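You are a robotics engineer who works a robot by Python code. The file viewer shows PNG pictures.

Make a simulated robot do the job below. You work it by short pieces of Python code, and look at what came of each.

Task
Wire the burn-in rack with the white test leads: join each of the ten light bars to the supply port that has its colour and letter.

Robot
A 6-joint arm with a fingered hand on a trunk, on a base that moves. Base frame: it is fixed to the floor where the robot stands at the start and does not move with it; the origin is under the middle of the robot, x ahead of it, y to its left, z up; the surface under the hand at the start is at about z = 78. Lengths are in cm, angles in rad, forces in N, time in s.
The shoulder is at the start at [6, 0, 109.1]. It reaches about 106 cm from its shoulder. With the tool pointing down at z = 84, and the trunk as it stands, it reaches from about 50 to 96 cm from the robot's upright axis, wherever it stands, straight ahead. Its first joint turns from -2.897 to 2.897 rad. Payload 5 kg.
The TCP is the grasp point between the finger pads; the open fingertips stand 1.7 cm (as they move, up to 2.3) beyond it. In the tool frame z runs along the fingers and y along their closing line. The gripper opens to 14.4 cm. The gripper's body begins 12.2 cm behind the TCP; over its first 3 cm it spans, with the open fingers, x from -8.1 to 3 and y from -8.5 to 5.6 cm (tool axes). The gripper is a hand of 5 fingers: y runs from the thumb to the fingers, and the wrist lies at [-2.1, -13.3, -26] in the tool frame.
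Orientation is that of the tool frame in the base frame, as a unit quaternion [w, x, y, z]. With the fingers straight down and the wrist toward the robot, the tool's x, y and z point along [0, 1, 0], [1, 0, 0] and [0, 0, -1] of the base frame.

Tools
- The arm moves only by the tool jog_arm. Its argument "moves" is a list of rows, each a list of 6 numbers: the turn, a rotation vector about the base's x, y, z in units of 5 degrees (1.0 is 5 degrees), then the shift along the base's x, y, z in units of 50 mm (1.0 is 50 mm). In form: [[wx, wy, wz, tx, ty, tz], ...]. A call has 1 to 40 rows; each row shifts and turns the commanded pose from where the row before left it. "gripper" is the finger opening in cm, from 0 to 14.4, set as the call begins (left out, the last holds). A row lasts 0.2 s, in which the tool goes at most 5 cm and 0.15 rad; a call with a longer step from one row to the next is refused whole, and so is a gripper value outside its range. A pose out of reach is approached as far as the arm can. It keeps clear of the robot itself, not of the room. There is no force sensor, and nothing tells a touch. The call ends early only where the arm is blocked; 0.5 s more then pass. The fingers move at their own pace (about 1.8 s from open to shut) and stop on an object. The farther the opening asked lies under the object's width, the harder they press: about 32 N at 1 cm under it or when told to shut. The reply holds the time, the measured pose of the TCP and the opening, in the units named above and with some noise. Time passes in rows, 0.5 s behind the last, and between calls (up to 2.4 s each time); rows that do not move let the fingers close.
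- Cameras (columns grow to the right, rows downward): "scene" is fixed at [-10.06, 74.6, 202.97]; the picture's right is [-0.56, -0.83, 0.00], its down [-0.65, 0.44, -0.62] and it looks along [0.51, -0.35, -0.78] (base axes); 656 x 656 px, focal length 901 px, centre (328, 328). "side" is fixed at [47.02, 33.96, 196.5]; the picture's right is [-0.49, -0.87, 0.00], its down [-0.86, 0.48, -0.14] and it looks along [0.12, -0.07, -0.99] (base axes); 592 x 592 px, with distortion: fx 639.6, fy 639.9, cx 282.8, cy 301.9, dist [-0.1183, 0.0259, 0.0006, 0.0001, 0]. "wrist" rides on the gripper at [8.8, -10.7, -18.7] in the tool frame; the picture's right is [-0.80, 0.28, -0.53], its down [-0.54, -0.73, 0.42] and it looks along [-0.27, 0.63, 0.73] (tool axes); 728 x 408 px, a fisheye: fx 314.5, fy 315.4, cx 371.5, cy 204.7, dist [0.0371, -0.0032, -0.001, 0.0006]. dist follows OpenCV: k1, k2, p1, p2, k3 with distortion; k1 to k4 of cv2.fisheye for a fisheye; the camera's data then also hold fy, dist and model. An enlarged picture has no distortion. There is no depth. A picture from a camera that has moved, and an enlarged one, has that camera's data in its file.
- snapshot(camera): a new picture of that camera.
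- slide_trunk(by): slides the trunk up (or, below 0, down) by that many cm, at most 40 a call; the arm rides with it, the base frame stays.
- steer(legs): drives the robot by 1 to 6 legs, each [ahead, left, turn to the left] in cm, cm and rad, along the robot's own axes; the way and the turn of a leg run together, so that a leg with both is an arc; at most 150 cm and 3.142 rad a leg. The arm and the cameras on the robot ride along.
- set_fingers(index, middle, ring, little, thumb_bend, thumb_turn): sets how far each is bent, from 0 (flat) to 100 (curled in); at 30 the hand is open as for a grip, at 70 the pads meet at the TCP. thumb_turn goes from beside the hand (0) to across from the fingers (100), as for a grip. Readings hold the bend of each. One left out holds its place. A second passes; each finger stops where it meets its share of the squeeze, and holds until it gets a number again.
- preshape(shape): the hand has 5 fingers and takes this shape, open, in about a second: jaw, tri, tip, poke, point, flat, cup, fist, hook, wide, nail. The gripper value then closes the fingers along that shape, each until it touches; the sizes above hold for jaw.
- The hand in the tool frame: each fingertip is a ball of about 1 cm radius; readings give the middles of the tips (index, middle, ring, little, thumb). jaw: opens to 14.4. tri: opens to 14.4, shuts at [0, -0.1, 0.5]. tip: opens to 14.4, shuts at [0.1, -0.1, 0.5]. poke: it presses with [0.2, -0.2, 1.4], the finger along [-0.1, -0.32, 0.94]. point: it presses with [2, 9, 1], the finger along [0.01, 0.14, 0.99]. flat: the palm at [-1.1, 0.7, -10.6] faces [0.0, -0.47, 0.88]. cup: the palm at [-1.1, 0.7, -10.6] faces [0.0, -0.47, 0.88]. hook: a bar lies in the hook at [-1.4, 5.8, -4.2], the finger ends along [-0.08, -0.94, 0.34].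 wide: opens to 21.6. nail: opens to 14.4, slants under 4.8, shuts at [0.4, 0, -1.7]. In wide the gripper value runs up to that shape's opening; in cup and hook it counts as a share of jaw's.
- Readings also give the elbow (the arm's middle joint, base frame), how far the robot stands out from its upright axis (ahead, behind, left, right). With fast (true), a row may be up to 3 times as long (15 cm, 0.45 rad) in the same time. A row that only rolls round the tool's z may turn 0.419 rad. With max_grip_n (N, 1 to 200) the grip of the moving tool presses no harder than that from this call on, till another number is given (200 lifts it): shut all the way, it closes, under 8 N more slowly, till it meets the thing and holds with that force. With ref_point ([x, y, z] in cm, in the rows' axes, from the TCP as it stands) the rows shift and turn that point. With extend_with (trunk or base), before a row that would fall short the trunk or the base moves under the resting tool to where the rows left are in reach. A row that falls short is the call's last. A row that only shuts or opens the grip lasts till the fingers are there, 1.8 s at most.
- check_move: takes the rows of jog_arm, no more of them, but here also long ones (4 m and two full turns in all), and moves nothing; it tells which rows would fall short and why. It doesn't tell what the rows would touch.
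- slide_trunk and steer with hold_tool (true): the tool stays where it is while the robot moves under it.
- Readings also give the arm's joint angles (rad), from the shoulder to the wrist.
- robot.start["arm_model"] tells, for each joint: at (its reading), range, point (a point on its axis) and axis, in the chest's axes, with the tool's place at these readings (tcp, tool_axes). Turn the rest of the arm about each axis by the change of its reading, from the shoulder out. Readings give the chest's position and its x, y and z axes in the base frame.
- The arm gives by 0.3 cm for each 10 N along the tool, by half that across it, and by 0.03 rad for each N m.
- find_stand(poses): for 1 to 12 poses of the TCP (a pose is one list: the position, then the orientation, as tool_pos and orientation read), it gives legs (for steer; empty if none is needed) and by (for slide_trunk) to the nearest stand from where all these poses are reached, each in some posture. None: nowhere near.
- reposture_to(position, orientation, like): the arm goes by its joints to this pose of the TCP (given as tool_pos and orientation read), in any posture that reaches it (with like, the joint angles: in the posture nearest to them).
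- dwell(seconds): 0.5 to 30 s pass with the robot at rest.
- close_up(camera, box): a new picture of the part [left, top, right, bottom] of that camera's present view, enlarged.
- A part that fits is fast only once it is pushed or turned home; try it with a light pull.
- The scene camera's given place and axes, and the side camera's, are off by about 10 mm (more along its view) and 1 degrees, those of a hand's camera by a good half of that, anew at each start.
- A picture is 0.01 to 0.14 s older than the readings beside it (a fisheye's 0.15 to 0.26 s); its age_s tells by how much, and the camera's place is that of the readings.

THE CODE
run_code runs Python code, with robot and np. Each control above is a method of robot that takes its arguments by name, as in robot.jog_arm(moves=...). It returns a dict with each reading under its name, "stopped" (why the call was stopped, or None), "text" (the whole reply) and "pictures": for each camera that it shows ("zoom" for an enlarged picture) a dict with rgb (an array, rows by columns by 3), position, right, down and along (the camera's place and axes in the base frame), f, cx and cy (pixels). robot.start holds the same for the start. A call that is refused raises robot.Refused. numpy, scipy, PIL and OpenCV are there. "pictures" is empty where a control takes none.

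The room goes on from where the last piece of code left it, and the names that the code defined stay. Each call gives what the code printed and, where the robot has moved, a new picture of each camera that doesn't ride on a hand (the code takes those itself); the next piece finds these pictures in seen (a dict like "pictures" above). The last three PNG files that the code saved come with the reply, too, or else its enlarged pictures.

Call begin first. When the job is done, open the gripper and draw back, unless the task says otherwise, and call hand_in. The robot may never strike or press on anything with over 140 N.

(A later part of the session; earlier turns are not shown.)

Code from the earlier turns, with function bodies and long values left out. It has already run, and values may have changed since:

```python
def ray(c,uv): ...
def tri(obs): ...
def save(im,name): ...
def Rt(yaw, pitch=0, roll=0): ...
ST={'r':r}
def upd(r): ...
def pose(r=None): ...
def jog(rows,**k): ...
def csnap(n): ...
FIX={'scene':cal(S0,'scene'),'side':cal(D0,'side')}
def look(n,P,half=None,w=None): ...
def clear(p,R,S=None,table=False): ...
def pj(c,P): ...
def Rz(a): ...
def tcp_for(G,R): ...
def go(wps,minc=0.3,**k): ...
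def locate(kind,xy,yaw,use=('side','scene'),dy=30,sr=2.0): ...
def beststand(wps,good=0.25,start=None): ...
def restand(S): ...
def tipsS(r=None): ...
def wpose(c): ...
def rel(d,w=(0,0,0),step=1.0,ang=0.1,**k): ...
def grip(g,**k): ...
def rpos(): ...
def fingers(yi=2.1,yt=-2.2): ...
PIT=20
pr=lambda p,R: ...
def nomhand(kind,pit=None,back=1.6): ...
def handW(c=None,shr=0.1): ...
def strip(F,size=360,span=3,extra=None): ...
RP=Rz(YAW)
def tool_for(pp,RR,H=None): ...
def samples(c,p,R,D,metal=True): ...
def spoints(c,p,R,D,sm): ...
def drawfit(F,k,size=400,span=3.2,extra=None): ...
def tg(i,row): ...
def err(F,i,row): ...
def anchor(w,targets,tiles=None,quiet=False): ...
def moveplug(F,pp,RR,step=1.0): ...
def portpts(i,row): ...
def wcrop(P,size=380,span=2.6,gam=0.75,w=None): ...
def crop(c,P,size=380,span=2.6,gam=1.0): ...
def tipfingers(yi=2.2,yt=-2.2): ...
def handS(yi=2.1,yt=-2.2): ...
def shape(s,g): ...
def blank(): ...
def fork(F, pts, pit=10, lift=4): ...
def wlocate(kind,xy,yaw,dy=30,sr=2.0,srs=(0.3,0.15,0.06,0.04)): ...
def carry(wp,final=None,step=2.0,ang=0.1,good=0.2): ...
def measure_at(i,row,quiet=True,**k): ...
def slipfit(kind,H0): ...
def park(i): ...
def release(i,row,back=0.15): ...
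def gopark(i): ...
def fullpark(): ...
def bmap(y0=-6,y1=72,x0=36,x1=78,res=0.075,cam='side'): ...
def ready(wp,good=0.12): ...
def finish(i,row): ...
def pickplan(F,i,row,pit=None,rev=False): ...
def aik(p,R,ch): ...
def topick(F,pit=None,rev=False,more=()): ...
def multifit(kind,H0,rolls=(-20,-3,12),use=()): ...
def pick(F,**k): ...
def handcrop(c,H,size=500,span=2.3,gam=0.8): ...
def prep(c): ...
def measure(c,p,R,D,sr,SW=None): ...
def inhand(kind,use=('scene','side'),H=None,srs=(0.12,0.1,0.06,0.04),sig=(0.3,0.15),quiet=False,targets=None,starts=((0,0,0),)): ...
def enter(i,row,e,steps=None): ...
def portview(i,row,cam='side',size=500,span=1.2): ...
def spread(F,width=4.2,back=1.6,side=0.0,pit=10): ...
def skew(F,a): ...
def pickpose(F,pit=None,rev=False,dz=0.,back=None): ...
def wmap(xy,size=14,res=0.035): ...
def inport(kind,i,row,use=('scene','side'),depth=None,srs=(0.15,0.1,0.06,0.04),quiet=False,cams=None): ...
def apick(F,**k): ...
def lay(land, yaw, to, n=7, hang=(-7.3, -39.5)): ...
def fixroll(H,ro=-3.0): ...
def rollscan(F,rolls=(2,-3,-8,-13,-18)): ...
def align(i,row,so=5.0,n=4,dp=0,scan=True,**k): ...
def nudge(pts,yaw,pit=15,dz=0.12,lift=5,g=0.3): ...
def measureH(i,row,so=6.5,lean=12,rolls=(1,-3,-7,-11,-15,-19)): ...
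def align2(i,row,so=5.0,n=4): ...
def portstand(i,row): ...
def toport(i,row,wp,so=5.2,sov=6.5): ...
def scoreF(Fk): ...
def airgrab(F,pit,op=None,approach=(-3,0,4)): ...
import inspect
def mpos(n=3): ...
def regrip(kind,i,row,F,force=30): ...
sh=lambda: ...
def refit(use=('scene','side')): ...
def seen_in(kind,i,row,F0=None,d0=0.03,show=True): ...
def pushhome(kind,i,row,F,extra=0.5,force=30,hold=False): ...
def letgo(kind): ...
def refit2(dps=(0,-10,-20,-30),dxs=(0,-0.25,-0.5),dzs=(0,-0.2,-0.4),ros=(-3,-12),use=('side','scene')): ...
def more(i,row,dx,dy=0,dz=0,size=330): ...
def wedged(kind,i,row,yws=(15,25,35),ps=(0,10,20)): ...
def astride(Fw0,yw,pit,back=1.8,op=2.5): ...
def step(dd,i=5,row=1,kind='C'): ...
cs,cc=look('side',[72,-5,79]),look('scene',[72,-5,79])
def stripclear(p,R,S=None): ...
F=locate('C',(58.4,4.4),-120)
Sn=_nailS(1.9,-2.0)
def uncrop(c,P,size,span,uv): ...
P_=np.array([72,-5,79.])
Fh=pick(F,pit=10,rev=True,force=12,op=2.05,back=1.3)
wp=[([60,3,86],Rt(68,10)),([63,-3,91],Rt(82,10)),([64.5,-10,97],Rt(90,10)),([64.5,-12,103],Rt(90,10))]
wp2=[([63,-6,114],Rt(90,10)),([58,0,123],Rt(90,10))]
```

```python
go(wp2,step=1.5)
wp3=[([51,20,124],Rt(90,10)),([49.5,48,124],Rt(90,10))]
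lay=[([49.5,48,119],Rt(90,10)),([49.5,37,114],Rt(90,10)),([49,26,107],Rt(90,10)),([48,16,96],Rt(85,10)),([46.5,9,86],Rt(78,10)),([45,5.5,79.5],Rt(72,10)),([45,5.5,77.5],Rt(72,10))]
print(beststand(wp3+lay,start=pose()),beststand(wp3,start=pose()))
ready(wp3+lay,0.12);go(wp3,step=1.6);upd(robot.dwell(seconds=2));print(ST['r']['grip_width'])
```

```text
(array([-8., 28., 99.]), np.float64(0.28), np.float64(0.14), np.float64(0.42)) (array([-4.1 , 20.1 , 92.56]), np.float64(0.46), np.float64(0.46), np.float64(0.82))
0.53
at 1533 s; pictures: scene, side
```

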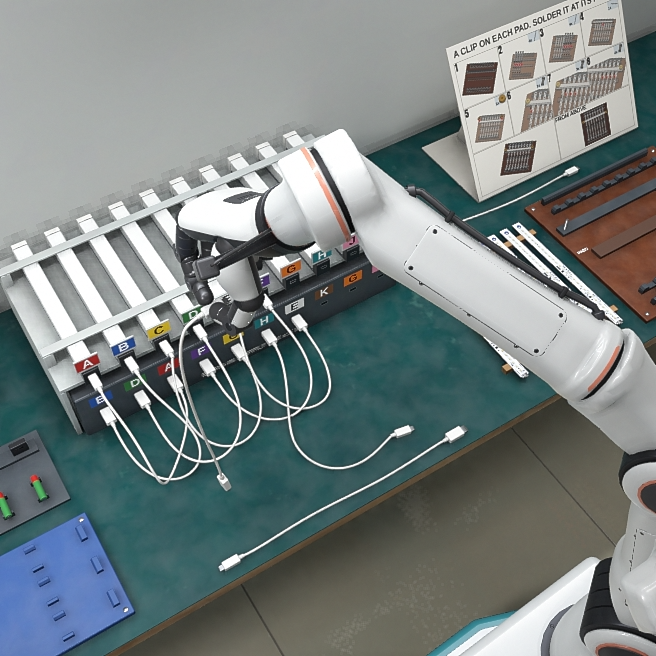

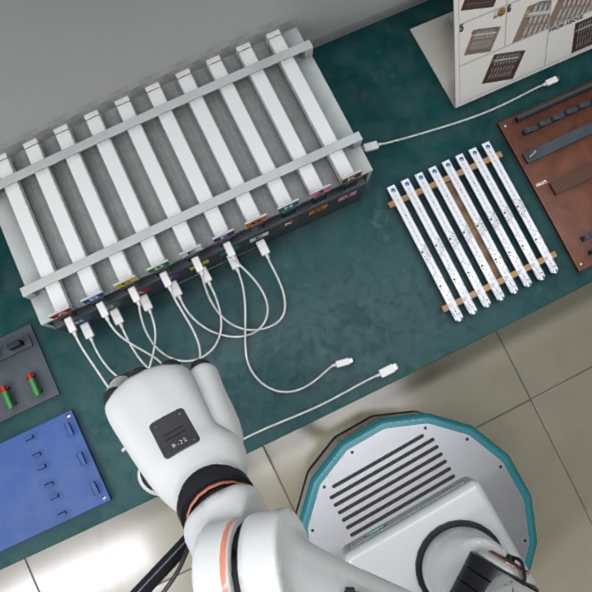

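```python
c=FIX['scene'];dr=ray(c,(228,490));t=(49.5-c['position'][0])/dr[0];Pt=c['position']+t*dr;print(Pt)
w=csnap('wrist');a_=look('wrist',Pt,w=w);b_=look('scene',Pt)
save(np.hstack([crop(a_,Pt,450,5),crop(b_,Pt,450,5)]),'a.png')
```

```text
[49.5   50.731 85.247]
at 1536 s; pictures: a.png
```

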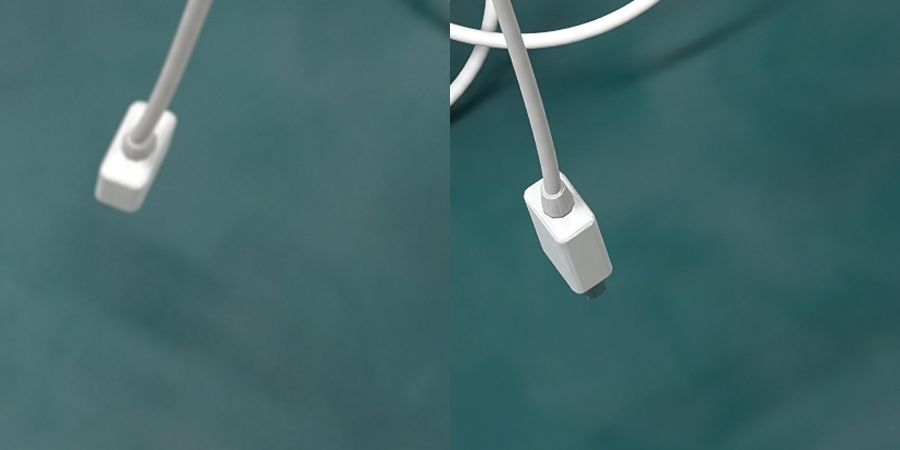

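```python
Q,res_=tri([(a_,uncrop(a_,Pt,450,5,(139,147))),(b_,uncrop(b_,Pt,450,5,(107,207)))]);print(Q,res_,rpos())
ztouch=rpos()[2]-(Q[2]-3.7-77.9);print('touch at',ztouch)
y0=48+ (57-Q[1])
lay=[([49.5,y0+2,ztouch+3],Rt(90,10)),([49.5,y0,ztouch+0.3],Rt(90,10)),([49.5,y0-5,ztouch-1.0],Rt(90,10)),([49.5,y0-12,ztouch-3.5],Rt(90,10)),([49.5,y0-19,ztouch-7.5],Rt(90,10))]
go(lay,step=1.0);print(rpos())
save(crop(look('scene',[49.5,54,79]),np.array([49.5,54,79.]),500,7),'a.png')
```

```text
[49.574 53.276 88.768] [0.01, 0.01] [ 49.57  48.08 124.01]
touch at 116.8416775753205
[ 49.41  32.7  109.29]
at 1543 s; pictures: scene, side, a.png
```

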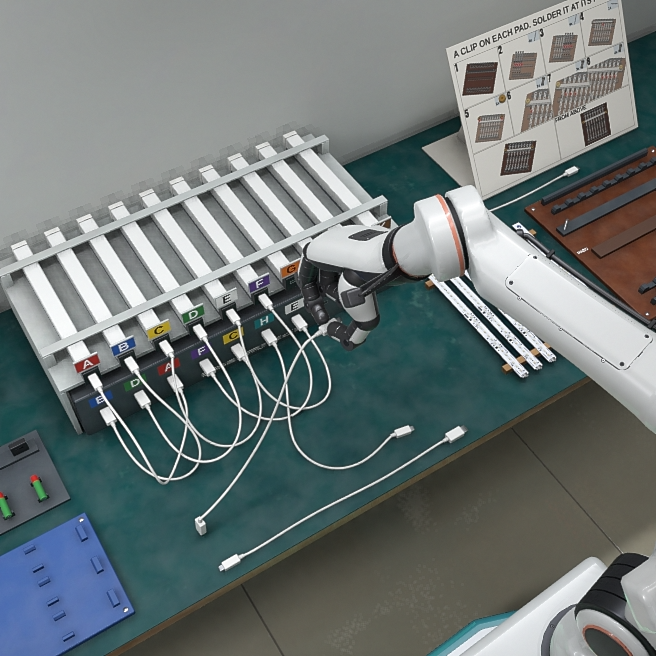

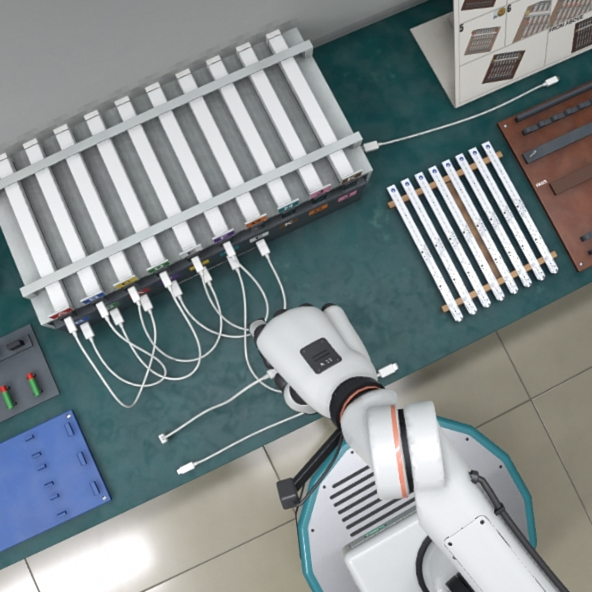

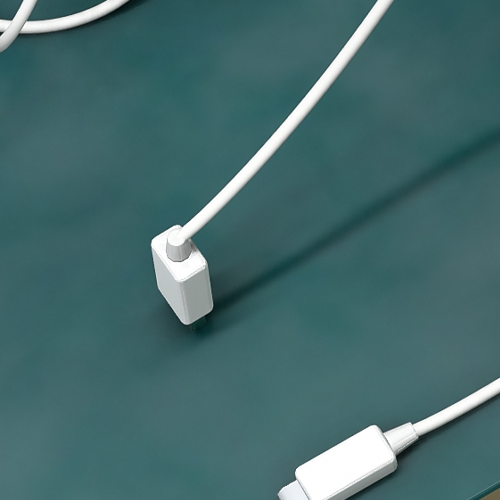

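```python
go([([49.5,27,107.5],Rt(90,10)),([49.5,21,102.5],Rt(90,10)),([49,15,96],Rt(87,10))],step=1.0)
save(bmap(-5,65,36,70,0.07,'scene'),'a.png')
```

```text
at 1550 s; pictures: scene, side, a.png
```

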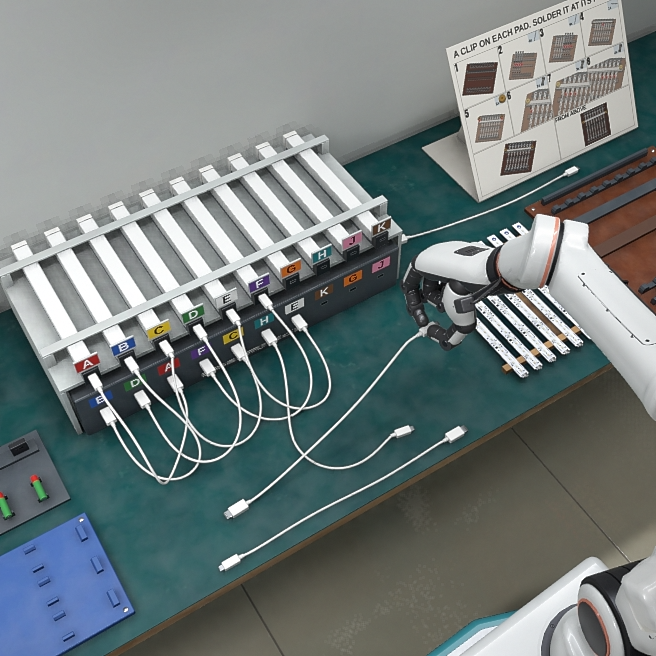

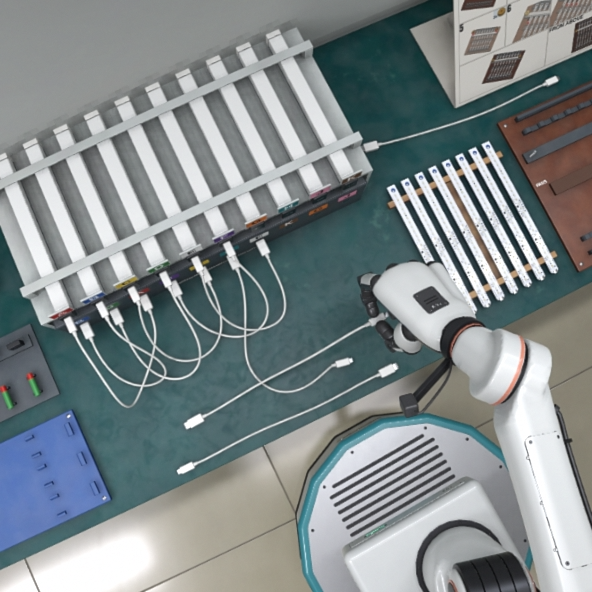

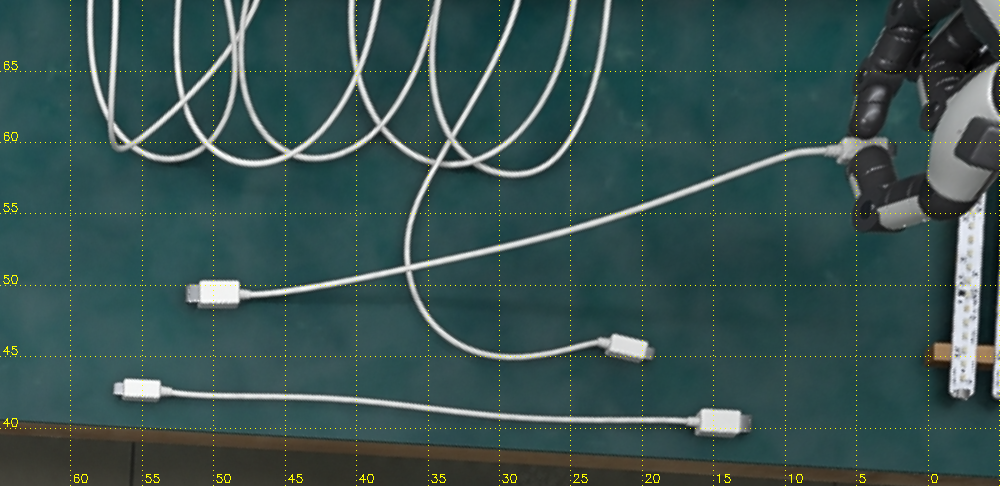

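```python
R=Rt(84,10);print(stripclear(np.array([45,5.5,77.5]),R))
ready([([46.5,9,87],R),([45,5.5,77.5],R)],0.15)
go([([47,9.5,88],R),([45,5.5,80.5],R)],step=1.0);im0=wcrop(rpos()+[0,0,1],400,3.5)
go([([45,5.5,77.85],R)],step=0.5);grip(2.3);jog([[0.]*6]*2);rel([0,0,3],step=0.8);rel([0,0,8],step=2)
fullpark();save(im0,'b.png');save(bmap(-10,62,36,78,0.07),'a.png')
```

```text
(1.72, 50)
at 1563 s; pictures: scene, side, b.png, a.png
```

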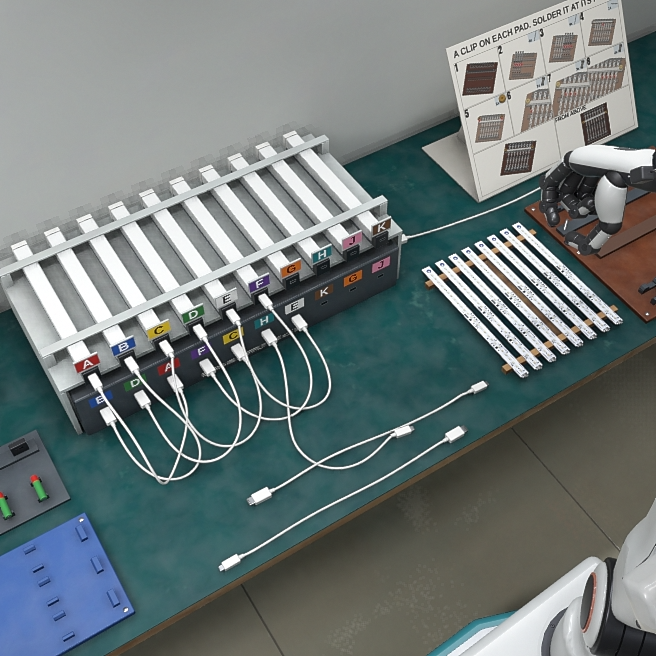

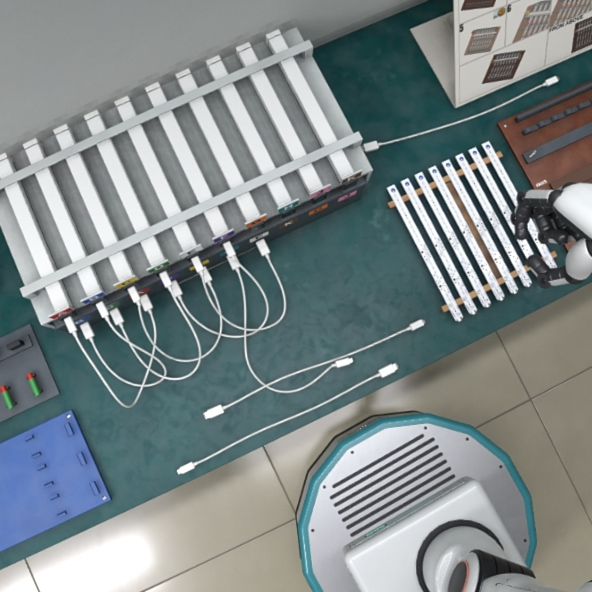

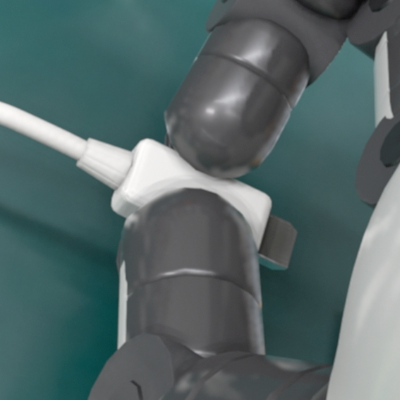

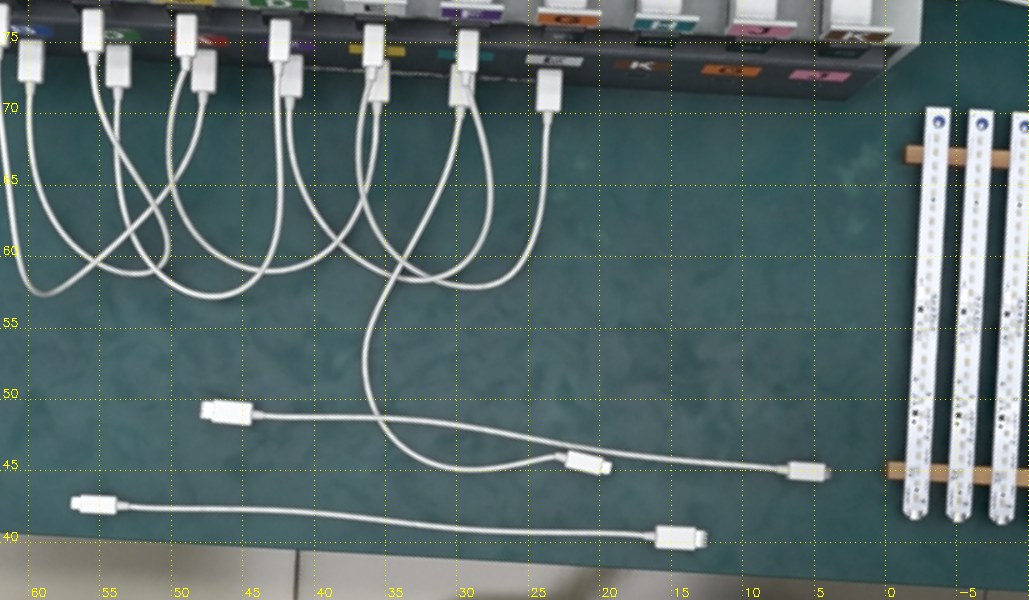

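```python
F=locate('A',(49.1,45.7),87);F['kind']='A'
topick(F);Fh=apick(F,force=17);print(ST['r']['grip_width'],rpos());Fh=refit()
save(strip(Fh,300,2.5),'a.png')
F,e=toport(7,0,[[([49.5,45,88],Rz(86)),([55,38,100],Rz(70))],[([62,28,103],Rz(50)),([66,19,99],Rz(25)),([65,17.5,92],Rz(5))]])
```

```text
[(0.93, array([49.1 , 45.77]), np.int64(87)), (0.93, array([49.17, 45.7 ]), np.int64(82))]
A front [49.254 47.112 78.419] [84.6 -0.1  1.5] [108, 104] [115, 104]
restand (array([-4.1 , 20.15, 81.  ]), np.float64(0.32), np.float64(-0.01), np.float64(1.01))
stand [-3.98 20.22 81.2 ] tool moved [0.05 0.01 0.13]
skew 0 (16.22, 12)
hover fit [ 0.037 -0.032  0.042] [84.4 -0.  -0.3] [77] [78]
down: aim 77.5 read 77.83 77.37
width 1.06 0.95
in hand [ 1.823 -0.213 -0.458] ypr [ 2.6  0.9 -2.5] pinch [-1.806 -0.161  0.686] [64, 19] [66, 21]
refit [ 1.804 -0.189 -0.412] [ 1.9 -0.5 -2.5] [65] [67]
0.95 [49.1  45.57 80.37]
refit [ 1.825 -0.22  -0.468] [ 2.8  1.1 -1.3] [64, 51, 61] [66, 55, 70] 165
tip [-5.573 -0.126  0.997] [-1.3 12.3 -3.5] in hand [ 1.822 -0.167 -0.356] [ 1.6  1.2 -5. ] anch 7 [66, 71] [68, 81] sd [0.004 0.014 0.027]
rollscan [103, 119, 118, 112, 102, 88] [ 1.828 -0.177 -0.373] [ 1.6  1.2 -3.1] [66, 71]
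tip [-4.251 -0.276 -0.132] [-3.   0.7 -0.3] in hand [ 1.817 -0.137 -0.281] [-1.3  2.4 -3.5] anch 4 [46, 60] [64, 65] sd [0.005 0.011 0.023]
tip [-4.284  0.044  0.087] [ 0.8 -0.2 -0.2] in hand [ 1.814 -0.145 -0.286] [-0.7  2.  -3.5] anch 5 [45, 59] [60, 63] sd [0.005 0.011 0.023]
tip [-4.322  0.017 -0.076] [-0.1 -0.9  0. ] in hand [ 1.799 -0.129 -0.269] [-0.8  1.2 -3.5] anch 5 [37, 59] [58, 62] sd [0.005 0.011 0.023]
at 1595 s; pictures: scene, side, a.png, c.png
```

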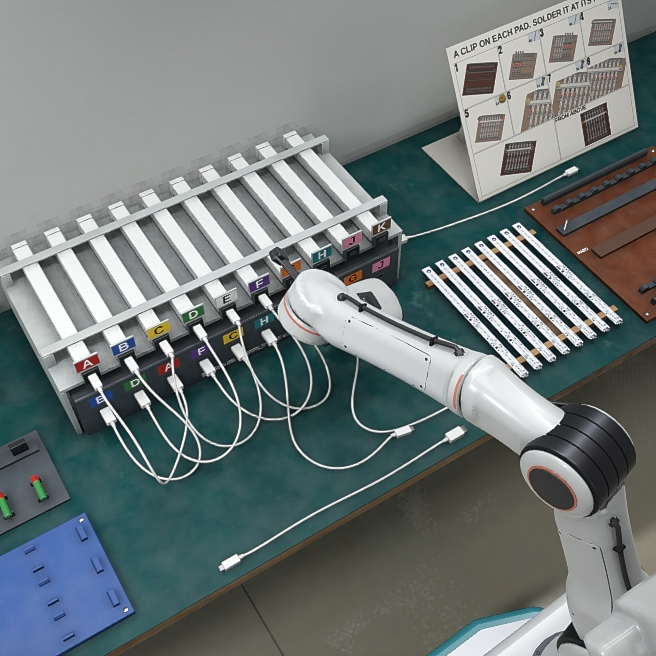

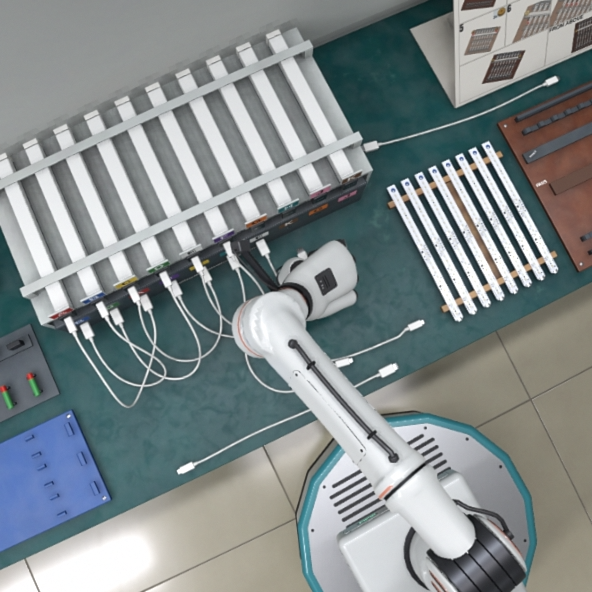

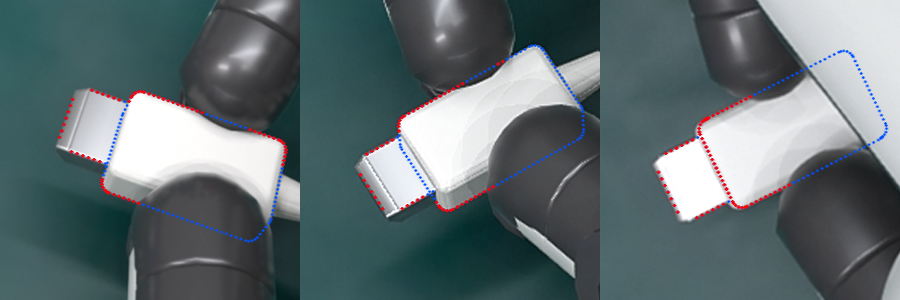

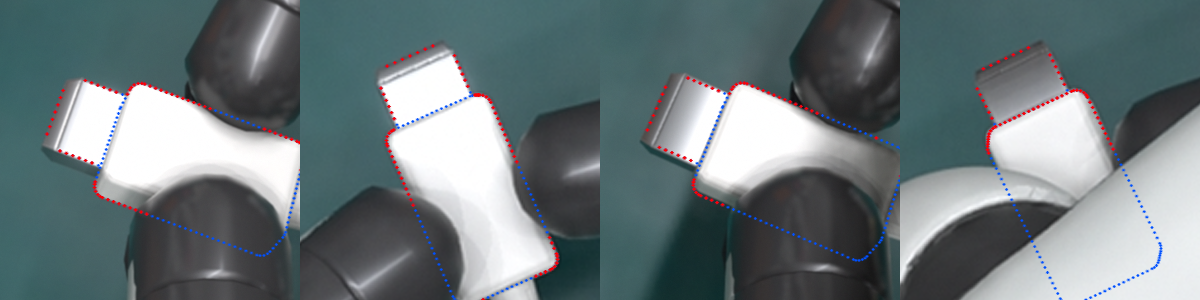

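```python
Fb=measureH(7,0);F,e=align2(7,0,so=5.2);save(np.hstack([strip(Fb,300,2.2),strip(F,300,2.2)]),'c.png');print(ST['r']['grip_width'])
Fs=rollscan(F,(1,-3,-7,-11,-15));print([round(k['score']) for k in Fs])
```

```text
tip [-5.605 -0.081  0.848] [ 0.4 12.  -5.3] in hand [ 1.705 -0.091 -0.066] [-0.3  1.2 -9. ] anch 7 [69, 66] [76, 79] sd [0.005 0.014 0.03 ]
rollscan [80, 90, 99, 102, 125, 114] [ 1.733 -0.101 -0.092] [ -0.8   0.4 -15. ] [68, 68]
tip [-4.291  0.062  0.02 ] [ 0.7  0.7 -0.1] in hand [ 1.737 -0.123 -0.086] [ -0.1   0.8 -15.1] anch 6 [68, 41] [71, 50] sd [0.004 0.006 0.027]
0.8
[73, 70, 74, 81, 91]
at 1597 s; pictures: scene, side, c.png
```

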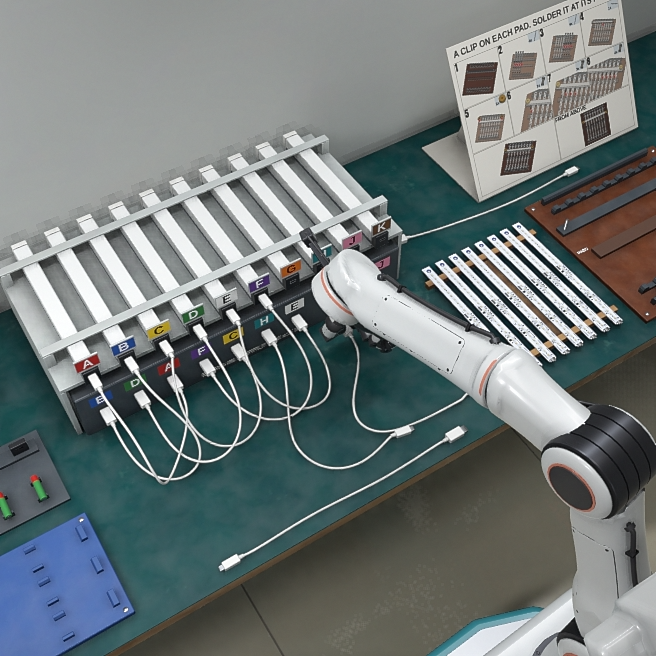

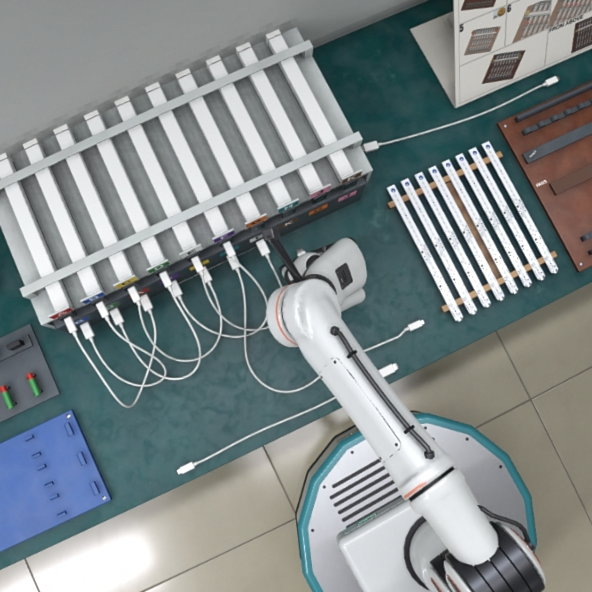

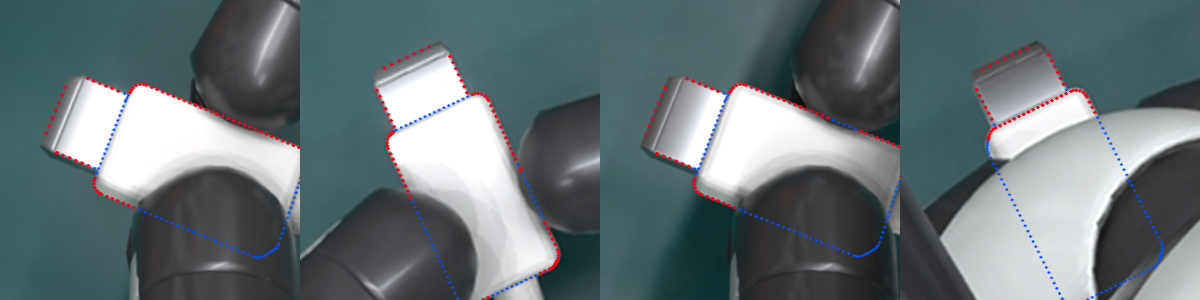

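```python
def precheck(i,row,e,zup=0.03,gap=0.35):
    rel(RP@np.array([-gap-e[0],-e[1]*0.8,-e[2]*0.8+zup]),step=0.7);ST['x']=-gap;H0=ST['H']
    F2,e2,a2=measure_at(i,row,sig=(0.06,np.array([0.02,0.04,0.05])),srs=(0.15,0.1,0.06,0.04))
    ok=len(F2['n'])>1 and F2['n'][1]>=25 and F2['n'][0]>=25
    dH=H0[1].T@(F2['H'][0]+F2['H'][1][:,0]*F2['D'][4]-H0[0]-H0[1][:,0]*F2['D'][4]);print('tip moved in hand',dH.round(2),ok)
    if ok and abs(e2[1]-0.015)>0.05: rel(RP@[0,0.015-e2[1],0])
    return F2,e2,dH,np.vstack([drawfit(F2,k,280,2.0,portpts(i,row)) for k in (0,len(F2['cams'])-1)])
F2,e2,dH,im=precheck(7,0,e)
ims=[im]
if np.linalg.norm(dH)<0.2:
    for dx,dz in ((0.35,0),(0.3,0.02),(0.3,0.05),(0.3,0.06)): ims.append(more(7,0,dx,0,dz,size=280))
save(np.hstack(ims),'a.png')
```

```text
tip [-0.352 -0.064 -0.176] [ 0.5 -0.8  0.1] in hand [ 1.72  -0.124 -0.069] [ -0.7  -0.5 -14.8] anch 0 [71, 18] [72, 18] sd [0.005 0.01  0.042]
tip moved in hand [-0.01  0.   -0.04] False
aim 0.0 tip [-0.08  0.01  0.09] [1.1 3.4 0.7] slip [0.07 0.01 0.03] [63] 0.8
aim 0.3 tip [0.2  0.03 0.02] [1.1 1.2 0.3] slip [ 0.05 -0.02 -0.02] [52] 0.8
aim 0.6 tip [0.25 0.21 0.22] [ 2.4  3.2 -0.2] slip [ 0.1  -0.   -0.02] [51] 0.7
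aim 0.9 tip [0.38 0.06 0.32] [1.7 0.6 0.5] slip [ 0.25 -0.04 -0.03] [55] 0.65
at 1604 s; pictures: scene, side, a.png
```

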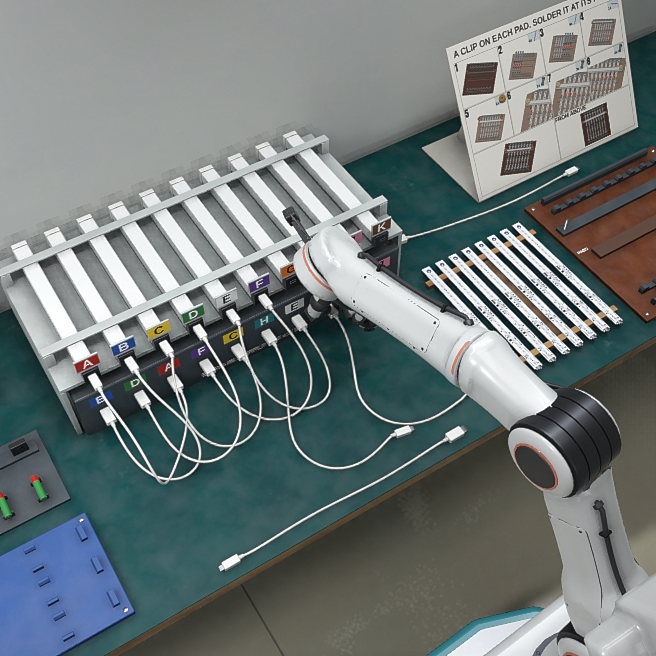

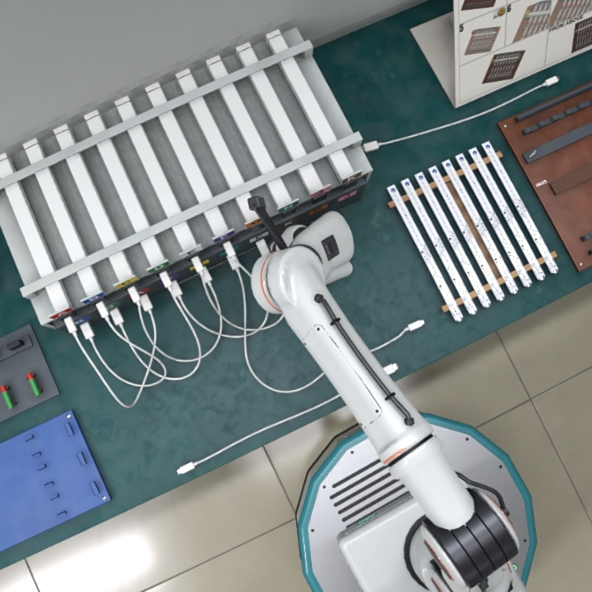

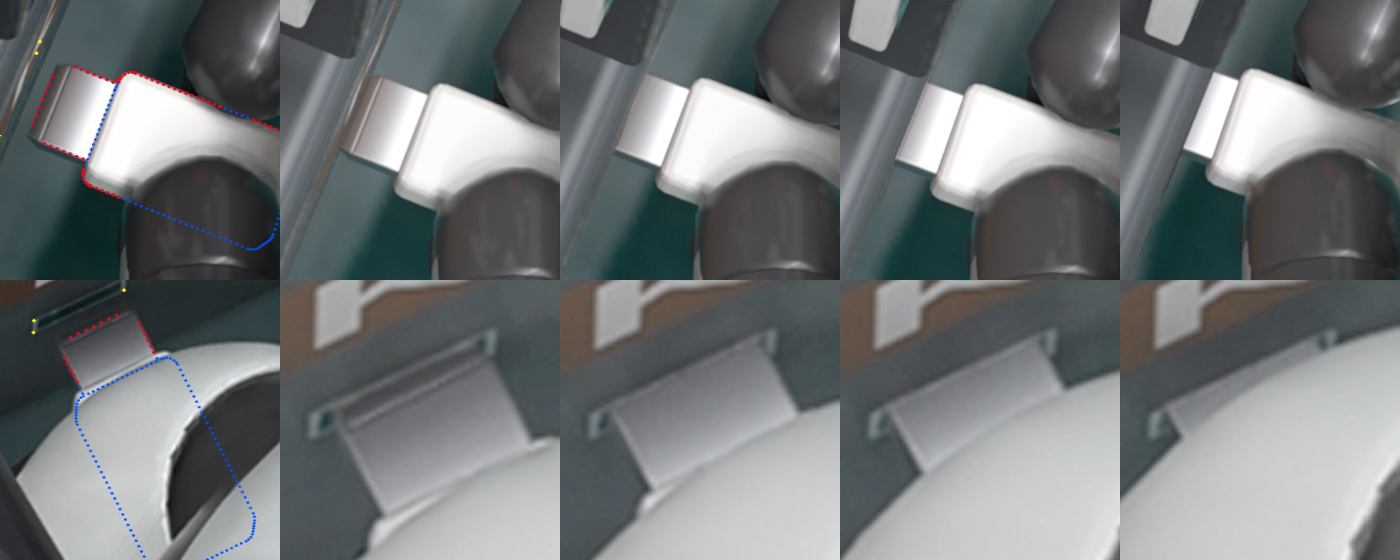

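```python
im=finish(7,0);save(im,'b.png');save(ST['ims'],'c.png');fullpark();save(bmap(-10,62,36,78,0.07),'a.png')
```

```text
port 7 0 front [-0.457  0.005  0.017] [0.5 1.3 2.5] [110, 116] [111, 123]
regrip shift [ 0.02 -0.04 -0.17] [94] True
push [(0.25, 0.03), (0.5, 0.19), (0.75, 0.56), (0.96, 0.58)]
  plug [ 0.014  0.027 -0.003] [1.  0.6 1.5] [38, 48] w 1.18
  plug [0.018 0.02  0.004] [0.5 0.8 1.1] [38, 49] w 1.18
last 1.16 0.6 side shift 0
port 7 0 front [0.014 0.038 0.033] [0.1 0.2 2.7] [107, 115] [107, 120]
at 1644 s; pictures: scene, side, b.png, c.png, a.png
```

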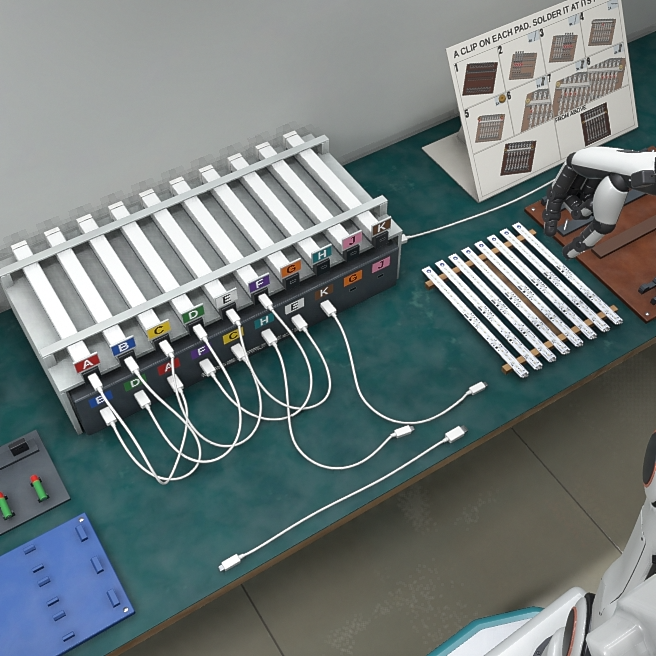

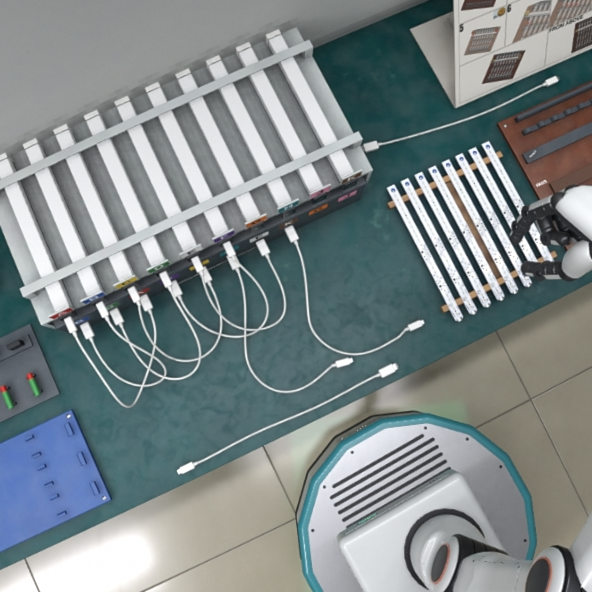

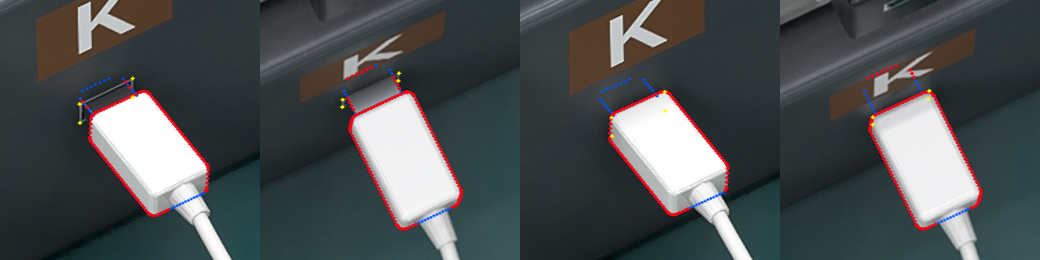

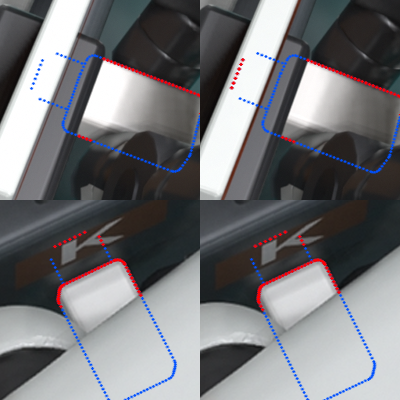

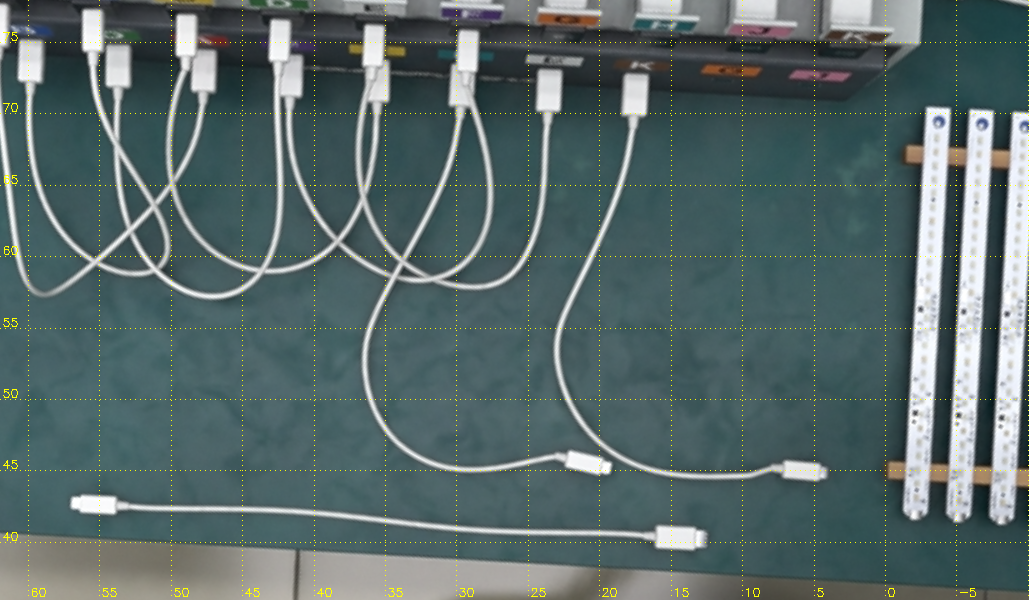

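```python
F=locate('A',(40.4,14.5),-92);F['kind']='A'
topick(F);Fh=apick(F,force=17);print(ST['r']['grip_width'],rpos());Fh=refit()
save(strip(Fh,300,2.5),'a.png')
```

```text
[(0.96, array([40.4 , 14.78]), np.int64(-92)), (0.94, array([40.4 , 14.78]), np.int64(-92))]
A front [40.304 13.359 78.393] [-93.2  -0.   -0.4] [108, 122] [124, 122]
restand (array([-4.05, 20.15, 87.  ]), np.float64(0.25), np.float64(-0.13), np.float64(0.7))
stand [-4.16 20.12 86.85] tool moved [-0.06 -0.09 -0.08]
skew 0 (12.33, 81)
hover fit [ 0.012 -0.025  0.073] [-93.6  -0.4  -0.4] [80] [80]
down: aim 77.5 read 77.48 77.47
width 1.3 1.14
in hand [ 1.743  0.002 -0.392] ypr [ 1.1 -0.7 -1.7] pinch [-1.765  0.015  0.731] [64] [69]
refit [ 1.727  0.019 -0.361] [ 0.7 -1.5 -2.1] [65] [70]
1.14 [40.41 14.8  80.28]
refit [ 1.718  0.042 -0.327] [ 0.6 -1.7 -2.4] [68, 60] [71, 67] 115
at 1664 s; pictures: scene, side, a.png
```

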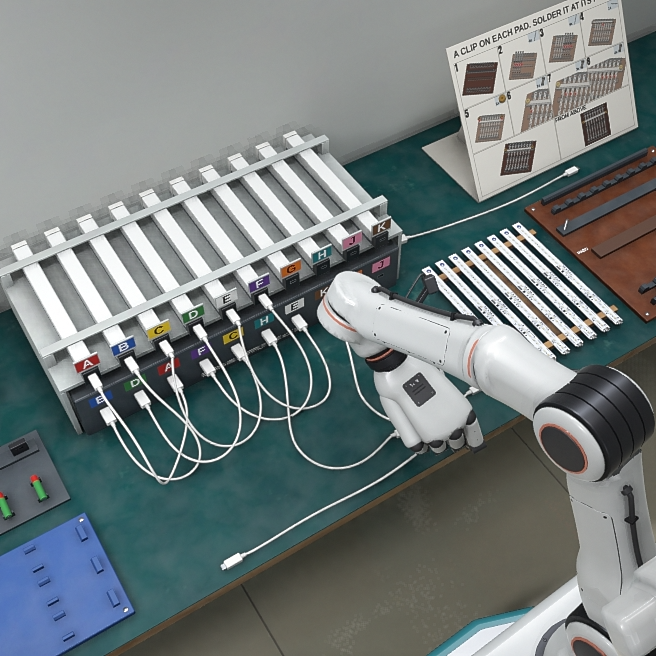

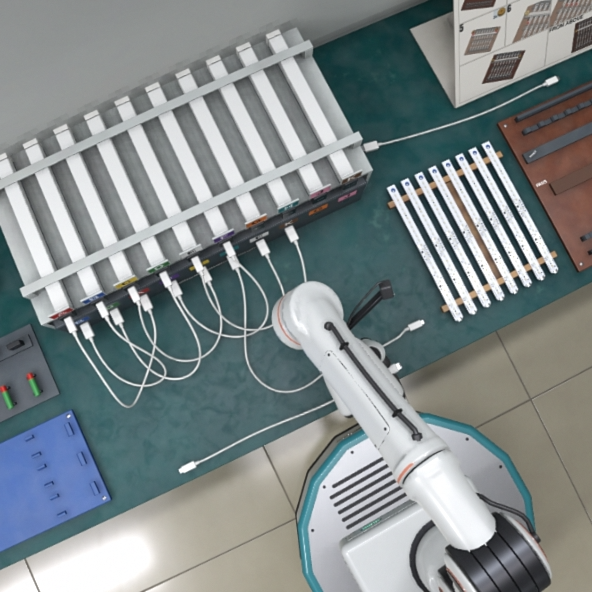

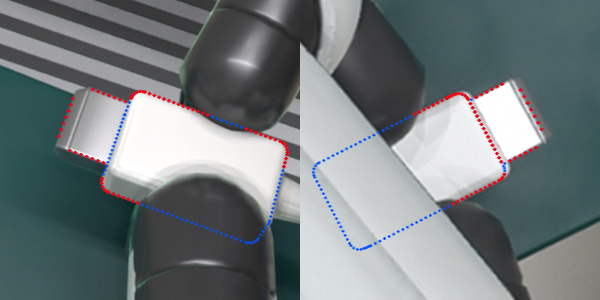

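```python
F,e=toport(8,0,[[([40.6,15.5,90],Rz(-90)),([45,19,98],Rz(-80))],[([55,20,98],Rz(-50)),([62,17,93],Rz(-20))]])
Fs=rollscan(F,(1,-3,-7,-11,-15));print([round(k['score']) for k in Fs],ST['r']['grip_width'])
```

```text
restand (array([-4., 28., 93.]), np.float64(0.29), np.float64(-1.0), np.float64(0.84))
stand [-3.96 28.06 92.74] tool moved [-0.02 -0.16 -0.07]
tip [-5.493 -0.042  1.22 ] [ 0.4 13.8 -0.7] in hand [ 1.747 -0.023 -0.387] [ 1.   0.2 -3.1] anch 5 [65, 62] [67, 70] sd [0.006 0.015 0.03 ]
rollscan [105, 117, 104, 94, 90, 82] [ 1.75  -0.027 -0.394] [ 1.   0.3 -3. ] [65, 62]
tip [-4.165  0.021 -0.128] [ 0.2  0.8 -0.1] in hand [ 1.785 -0.036 -0.373] [ 1.7  1.  -3. ] anch 4 [61, 54] [62, 65] sd [0.004 0.011 0.023]
tip [-4.266 -0.008  0.04 ] [ 0.4  0.1 -0.1] in hand [ 1.79  -0.041 -0.384] [ 1.8  1.2 -3. ] anch 3 [61, 53] [62, 62] sd [0.004 0.011 0.023]
[88, 94, 84, 77, 80] 1.02
at 1679 s; pictures: scene, side, c.png
```

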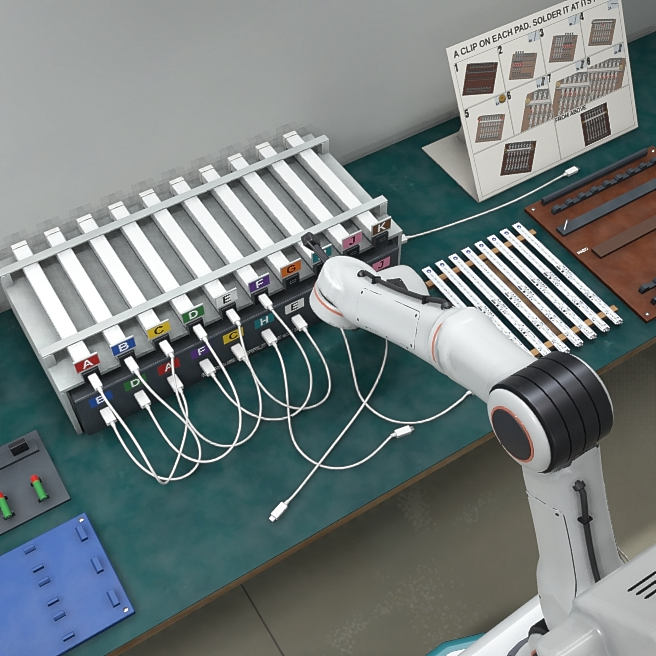

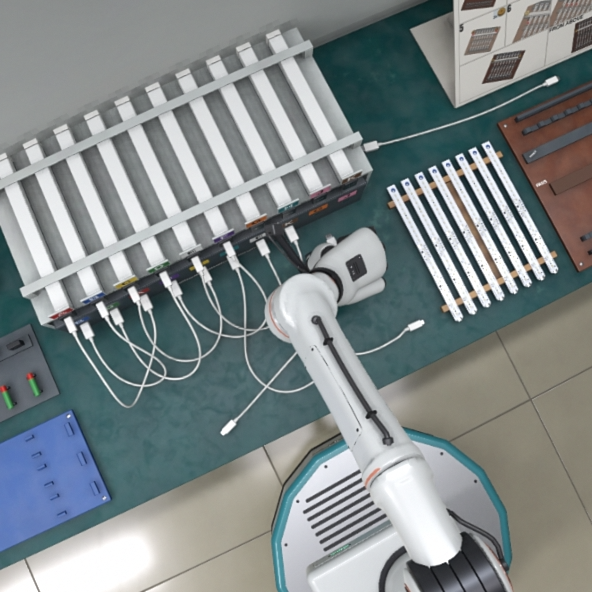

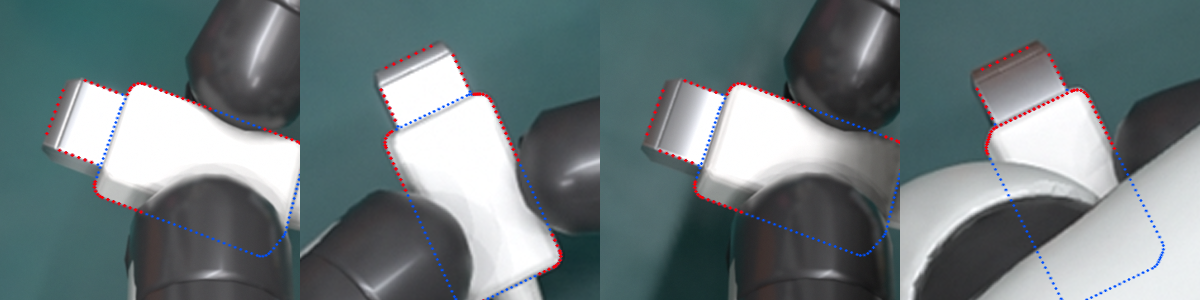

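```python
F2,e2,dH,im=precheck(8,0,e)
ims=[im]
if np.linalg.norm(dH)<0.2:
    for dx,dz in ((0.35,0),(0.3,0.02),(0.3,0.05),(0.3,0.06)): ims.append(more(8,0,dx,0,dz,size=280))
save(np.hstack(ims),'a.png')
```

```text
tip [-0.475  0.02   0.144] [ 0.5  0.2 -0.7] in hand [ 1.792 -0.049 -0.395] [ 2.   1.3 -3.6] anch 0 [57, 41] [58, 49] sd [0.005 0.019 0.04 ]
tip moved in hand [-0.    0.01  0.01] True
aim 0.0 tip [-0.1   0.03  0.13] [0.4 1.6 0.2] slip [ 0.03 -0.01  0.01] [36] 1.02
aim 0.3 tip [0.12 0.07 0.16] [0.2 0.6 0.1] slip [ 0.05 -0.01  0.  ] [35] 1.02
aim 0.6 tip [0.19 0.17 0.25] [1.5 3.5 1.6] slip [0.2  0.02 0.1 ] [32] 1.01
aim 0.9 tip [0.27 0.27 0.41] [ 7.2 10.5  1.2] slip [0.46 0.06 0.13] [25] 0.97
at 1686 s; pictures: scene, side, a.png
```

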